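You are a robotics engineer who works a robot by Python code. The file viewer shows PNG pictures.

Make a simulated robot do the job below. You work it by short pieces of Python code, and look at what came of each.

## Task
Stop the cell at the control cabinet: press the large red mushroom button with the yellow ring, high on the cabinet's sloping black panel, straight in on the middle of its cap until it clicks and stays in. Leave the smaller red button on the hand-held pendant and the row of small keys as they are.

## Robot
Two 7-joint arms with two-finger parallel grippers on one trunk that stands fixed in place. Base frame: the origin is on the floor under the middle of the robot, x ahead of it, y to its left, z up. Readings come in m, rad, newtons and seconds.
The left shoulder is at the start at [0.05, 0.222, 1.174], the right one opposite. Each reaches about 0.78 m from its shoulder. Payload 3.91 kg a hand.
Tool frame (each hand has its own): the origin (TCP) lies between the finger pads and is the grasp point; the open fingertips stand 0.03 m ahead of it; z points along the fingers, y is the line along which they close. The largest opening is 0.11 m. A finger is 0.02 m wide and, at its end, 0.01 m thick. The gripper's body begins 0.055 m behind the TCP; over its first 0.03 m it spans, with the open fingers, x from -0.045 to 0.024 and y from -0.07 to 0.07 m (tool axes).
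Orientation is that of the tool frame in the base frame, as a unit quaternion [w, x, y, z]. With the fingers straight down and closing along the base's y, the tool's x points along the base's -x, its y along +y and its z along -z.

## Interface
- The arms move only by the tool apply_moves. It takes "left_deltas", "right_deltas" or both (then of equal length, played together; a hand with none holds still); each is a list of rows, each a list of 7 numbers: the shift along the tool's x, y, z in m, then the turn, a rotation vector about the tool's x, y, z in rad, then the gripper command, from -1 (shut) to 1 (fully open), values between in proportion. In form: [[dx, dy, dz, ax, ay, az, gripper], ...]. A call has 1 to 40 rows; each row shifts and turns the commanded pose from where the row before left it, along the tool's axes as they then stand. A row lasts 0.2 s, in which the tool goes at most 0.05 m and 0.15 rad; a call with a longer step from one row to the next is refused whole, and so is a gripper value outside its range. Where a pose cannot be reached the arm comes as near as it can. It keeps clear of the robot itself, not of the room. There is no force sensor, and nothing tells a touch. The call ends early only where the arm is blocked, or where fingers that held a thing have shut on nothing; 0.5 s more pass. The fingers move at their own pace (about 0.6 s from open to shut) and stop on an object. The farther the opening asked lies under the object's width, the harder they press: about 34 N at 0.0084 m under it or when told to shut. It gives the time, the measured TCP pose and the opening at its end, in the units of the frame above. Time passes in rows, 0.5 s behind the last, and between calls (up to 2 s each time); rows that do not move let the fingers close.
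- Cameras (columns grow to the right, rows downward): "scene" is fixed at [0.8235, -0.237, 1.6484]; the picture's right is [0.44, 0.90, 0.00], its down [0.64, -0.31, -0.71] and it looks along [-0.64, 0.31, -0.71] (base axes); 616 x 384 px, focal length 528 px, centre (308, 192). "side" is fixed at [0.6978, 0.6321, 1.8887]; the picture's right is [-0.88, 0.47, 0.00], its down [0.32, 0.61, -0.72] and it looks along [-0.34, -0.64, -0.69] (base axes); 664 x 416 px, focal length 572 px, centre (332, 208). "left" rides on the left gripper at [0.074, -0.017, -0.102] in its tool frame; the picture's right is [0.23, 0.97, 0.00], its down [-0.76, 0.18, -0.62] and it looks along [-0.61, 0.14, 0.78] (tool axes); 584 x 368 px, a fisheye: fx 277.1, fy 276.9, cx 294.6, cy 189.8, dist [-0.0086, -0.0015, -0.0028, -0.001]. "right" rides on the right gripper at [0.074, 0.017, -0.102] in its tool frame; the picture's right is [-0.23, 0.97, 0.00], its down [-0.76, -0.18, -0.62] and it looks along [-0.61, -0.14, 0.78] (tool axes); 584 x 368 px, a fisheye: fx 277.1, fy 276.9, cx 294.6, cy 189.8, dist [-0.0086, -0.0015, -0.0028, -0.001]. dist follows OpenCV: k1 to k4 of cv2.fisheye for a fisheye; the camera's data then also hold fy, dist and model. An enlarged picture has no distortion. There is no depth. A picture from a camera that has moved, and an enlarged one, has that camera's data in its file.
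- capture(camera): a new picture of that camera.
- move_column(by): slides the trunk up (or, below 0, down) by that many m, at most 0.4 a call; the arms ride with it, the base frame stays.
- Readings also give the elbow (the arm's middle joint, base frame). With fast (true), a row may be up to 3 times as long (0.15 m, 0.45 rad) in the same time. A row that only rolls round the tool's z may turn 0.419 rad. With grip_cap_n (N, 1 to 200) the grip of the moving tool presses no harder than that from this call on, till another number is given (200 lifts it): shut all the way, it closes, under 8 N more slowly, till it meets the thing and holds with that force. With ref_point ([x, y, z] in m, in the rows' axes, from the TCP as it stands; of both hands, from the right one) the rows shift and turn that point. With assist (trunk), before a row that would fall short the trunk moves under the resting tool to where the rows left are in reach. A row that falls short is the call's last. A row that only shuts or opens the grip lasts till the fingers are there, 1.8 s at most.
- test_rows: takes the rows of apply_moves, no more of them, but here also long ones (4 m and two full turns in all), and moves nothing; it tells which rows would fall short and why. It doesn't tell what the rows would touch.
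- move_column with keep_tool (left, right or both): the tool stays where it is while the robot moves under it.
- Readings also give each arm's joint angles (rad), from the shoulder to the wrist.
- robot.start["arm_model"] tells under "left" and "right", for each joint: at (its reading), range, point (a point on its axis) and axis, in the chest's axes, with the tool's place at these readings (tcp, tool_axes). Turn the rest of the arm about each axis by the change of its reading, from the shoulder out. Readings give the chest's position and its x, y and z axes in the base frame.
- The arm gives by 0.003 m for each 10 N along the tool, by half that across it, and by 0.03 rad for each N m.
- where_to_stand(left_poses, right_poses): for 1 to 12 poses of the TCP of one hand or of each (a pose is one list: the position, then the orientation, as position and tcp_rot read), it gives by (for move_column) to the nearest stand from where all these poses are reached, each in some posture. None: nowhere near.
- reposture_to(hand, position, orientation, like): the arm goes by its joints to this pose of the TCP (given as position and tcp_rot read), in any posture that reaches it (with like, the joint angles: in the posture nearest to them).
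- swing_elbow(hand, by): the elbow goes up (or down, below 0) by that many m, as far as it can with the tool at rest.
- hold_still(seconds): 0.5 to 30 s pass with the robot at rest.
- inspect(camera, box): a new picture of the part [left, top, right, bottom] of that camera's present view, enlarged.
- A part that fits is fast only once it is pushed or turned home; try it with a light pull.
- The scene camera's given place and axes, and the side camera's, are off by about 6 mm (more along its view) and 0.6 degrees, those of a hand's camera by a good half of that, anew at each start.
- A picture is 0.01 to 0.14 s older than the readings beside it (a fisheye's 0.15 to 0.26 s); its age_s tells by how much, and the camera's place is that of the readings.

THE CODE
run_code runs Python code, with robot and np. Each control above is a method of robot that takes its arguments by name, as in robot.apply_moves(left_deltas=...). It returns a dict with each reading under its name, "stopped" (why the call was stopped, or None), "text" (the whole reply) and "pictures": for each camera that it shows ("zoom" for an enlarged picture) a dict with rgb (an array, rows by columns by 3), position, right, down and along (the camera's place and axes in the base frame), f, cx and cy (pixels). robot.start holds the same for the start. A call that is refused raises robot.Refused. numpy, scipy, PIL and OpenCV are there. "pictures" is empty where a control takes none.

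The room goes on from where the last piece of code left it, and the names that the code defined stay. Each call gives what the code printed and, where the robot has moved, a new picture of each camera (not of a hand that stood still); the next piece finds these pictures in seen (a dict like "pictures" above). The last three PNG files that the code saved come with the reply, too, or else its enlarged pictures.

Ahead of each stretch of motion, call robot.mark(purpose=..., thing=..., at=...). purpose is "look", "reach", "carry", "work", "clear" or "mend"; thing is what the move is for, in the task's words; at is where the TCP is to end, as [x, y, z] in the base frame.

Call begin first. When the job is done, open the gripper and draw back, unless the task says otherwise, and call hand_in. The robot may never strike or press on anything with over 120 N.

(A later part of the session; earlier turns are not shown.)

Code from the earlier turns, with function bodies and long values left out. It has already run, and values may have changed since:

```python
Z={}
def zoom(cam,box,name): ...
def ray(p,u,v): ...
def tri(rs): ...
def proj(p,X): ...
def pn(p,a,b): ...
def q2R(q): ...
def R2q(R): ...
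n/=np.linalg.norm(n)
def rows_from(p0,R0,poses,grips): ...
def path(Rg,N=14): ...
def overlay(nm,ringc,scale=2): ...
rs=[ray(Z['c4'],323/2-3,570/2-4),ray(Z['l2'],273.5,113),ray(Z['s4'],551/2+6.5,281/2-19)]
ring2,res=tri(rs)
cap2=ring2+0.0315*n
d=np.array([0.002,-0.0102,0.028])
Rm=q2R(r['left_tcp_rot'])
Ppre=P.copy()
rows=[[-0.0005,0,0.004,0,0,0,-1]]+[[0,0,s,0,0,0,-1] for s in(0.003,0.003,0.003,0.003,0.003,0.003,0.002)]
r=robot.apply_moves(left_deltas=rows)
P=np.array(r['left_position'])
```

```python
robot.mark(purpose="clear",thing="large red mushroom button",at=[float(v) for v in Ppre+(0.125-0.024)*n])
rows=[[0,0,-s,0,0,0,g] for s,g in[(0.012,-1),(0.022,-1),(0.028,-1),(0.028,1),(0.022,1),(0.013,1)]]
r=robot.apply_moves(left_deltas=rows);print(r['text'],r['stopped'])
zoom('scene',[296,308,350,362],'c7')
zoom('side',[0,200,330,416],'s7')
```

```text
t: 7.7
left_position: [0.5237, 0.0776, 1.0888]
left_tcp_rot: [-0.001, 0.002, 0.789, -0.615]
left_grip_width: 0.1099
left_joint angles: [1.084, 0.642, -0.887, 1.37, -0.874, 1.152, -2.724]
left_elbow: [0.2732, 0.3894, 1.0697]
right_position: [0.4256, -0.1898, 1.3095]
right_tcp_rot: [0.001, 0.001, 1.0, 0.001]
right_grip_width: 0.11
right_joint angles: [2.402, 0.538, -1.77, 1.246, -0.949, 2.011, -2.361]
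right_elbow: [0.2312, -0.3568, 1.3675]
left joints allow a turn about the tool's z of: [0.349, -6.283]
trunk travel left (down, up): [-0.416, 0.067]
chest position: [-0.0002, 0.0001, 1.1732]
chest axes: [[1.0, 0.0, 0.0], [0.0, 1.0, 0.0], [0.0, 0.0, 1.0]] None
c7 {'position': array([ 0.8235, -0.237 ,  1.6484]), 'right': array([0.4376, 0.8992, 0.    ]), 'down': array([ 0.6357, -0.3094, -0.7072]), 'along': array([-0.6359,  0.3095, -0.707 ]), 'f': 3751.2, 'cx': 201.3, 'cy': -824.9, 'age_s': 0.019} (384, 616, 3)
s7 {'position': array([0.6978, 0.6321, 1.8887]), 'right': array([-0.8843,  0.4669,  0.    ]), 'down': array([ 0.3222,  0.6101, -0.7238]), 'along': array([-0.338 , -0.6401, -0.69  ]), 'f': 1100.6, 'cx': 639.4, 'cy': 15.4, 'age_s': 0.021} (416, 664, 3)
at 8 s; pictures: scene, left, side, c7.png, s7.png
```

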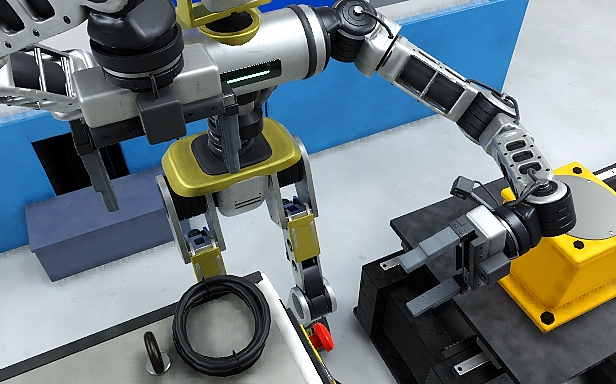

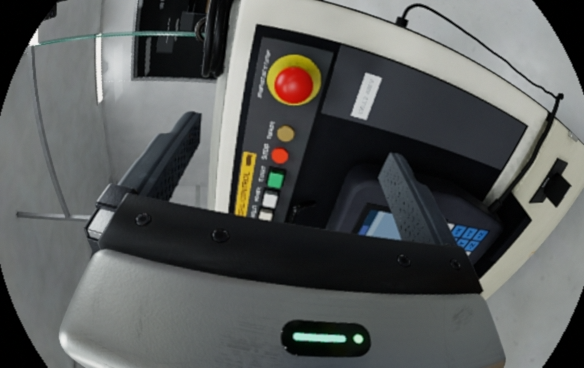

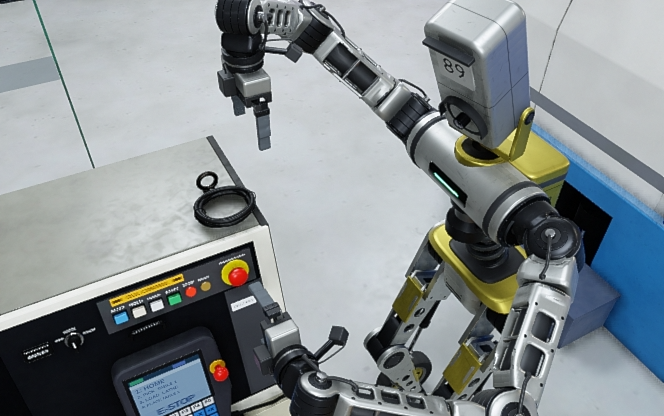

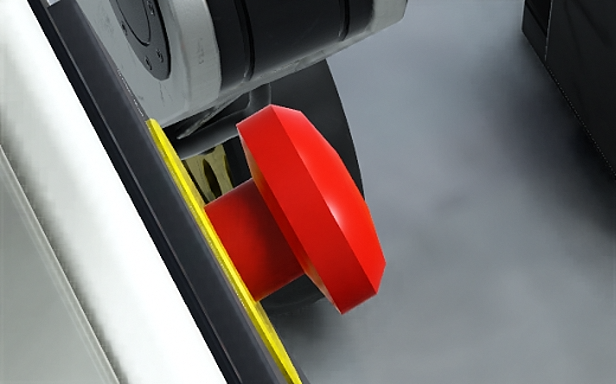

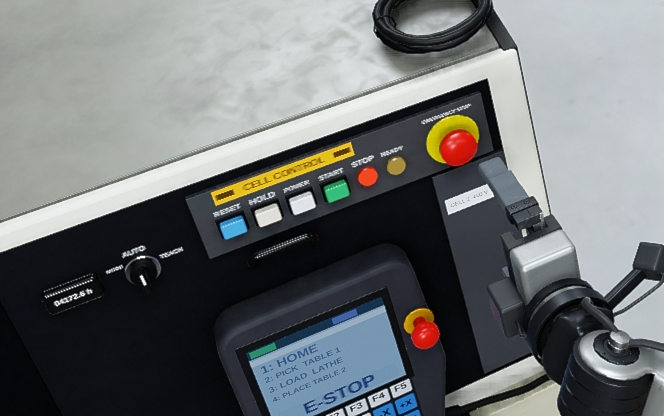

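Request:
hand_in()

```text
Handed in.
```

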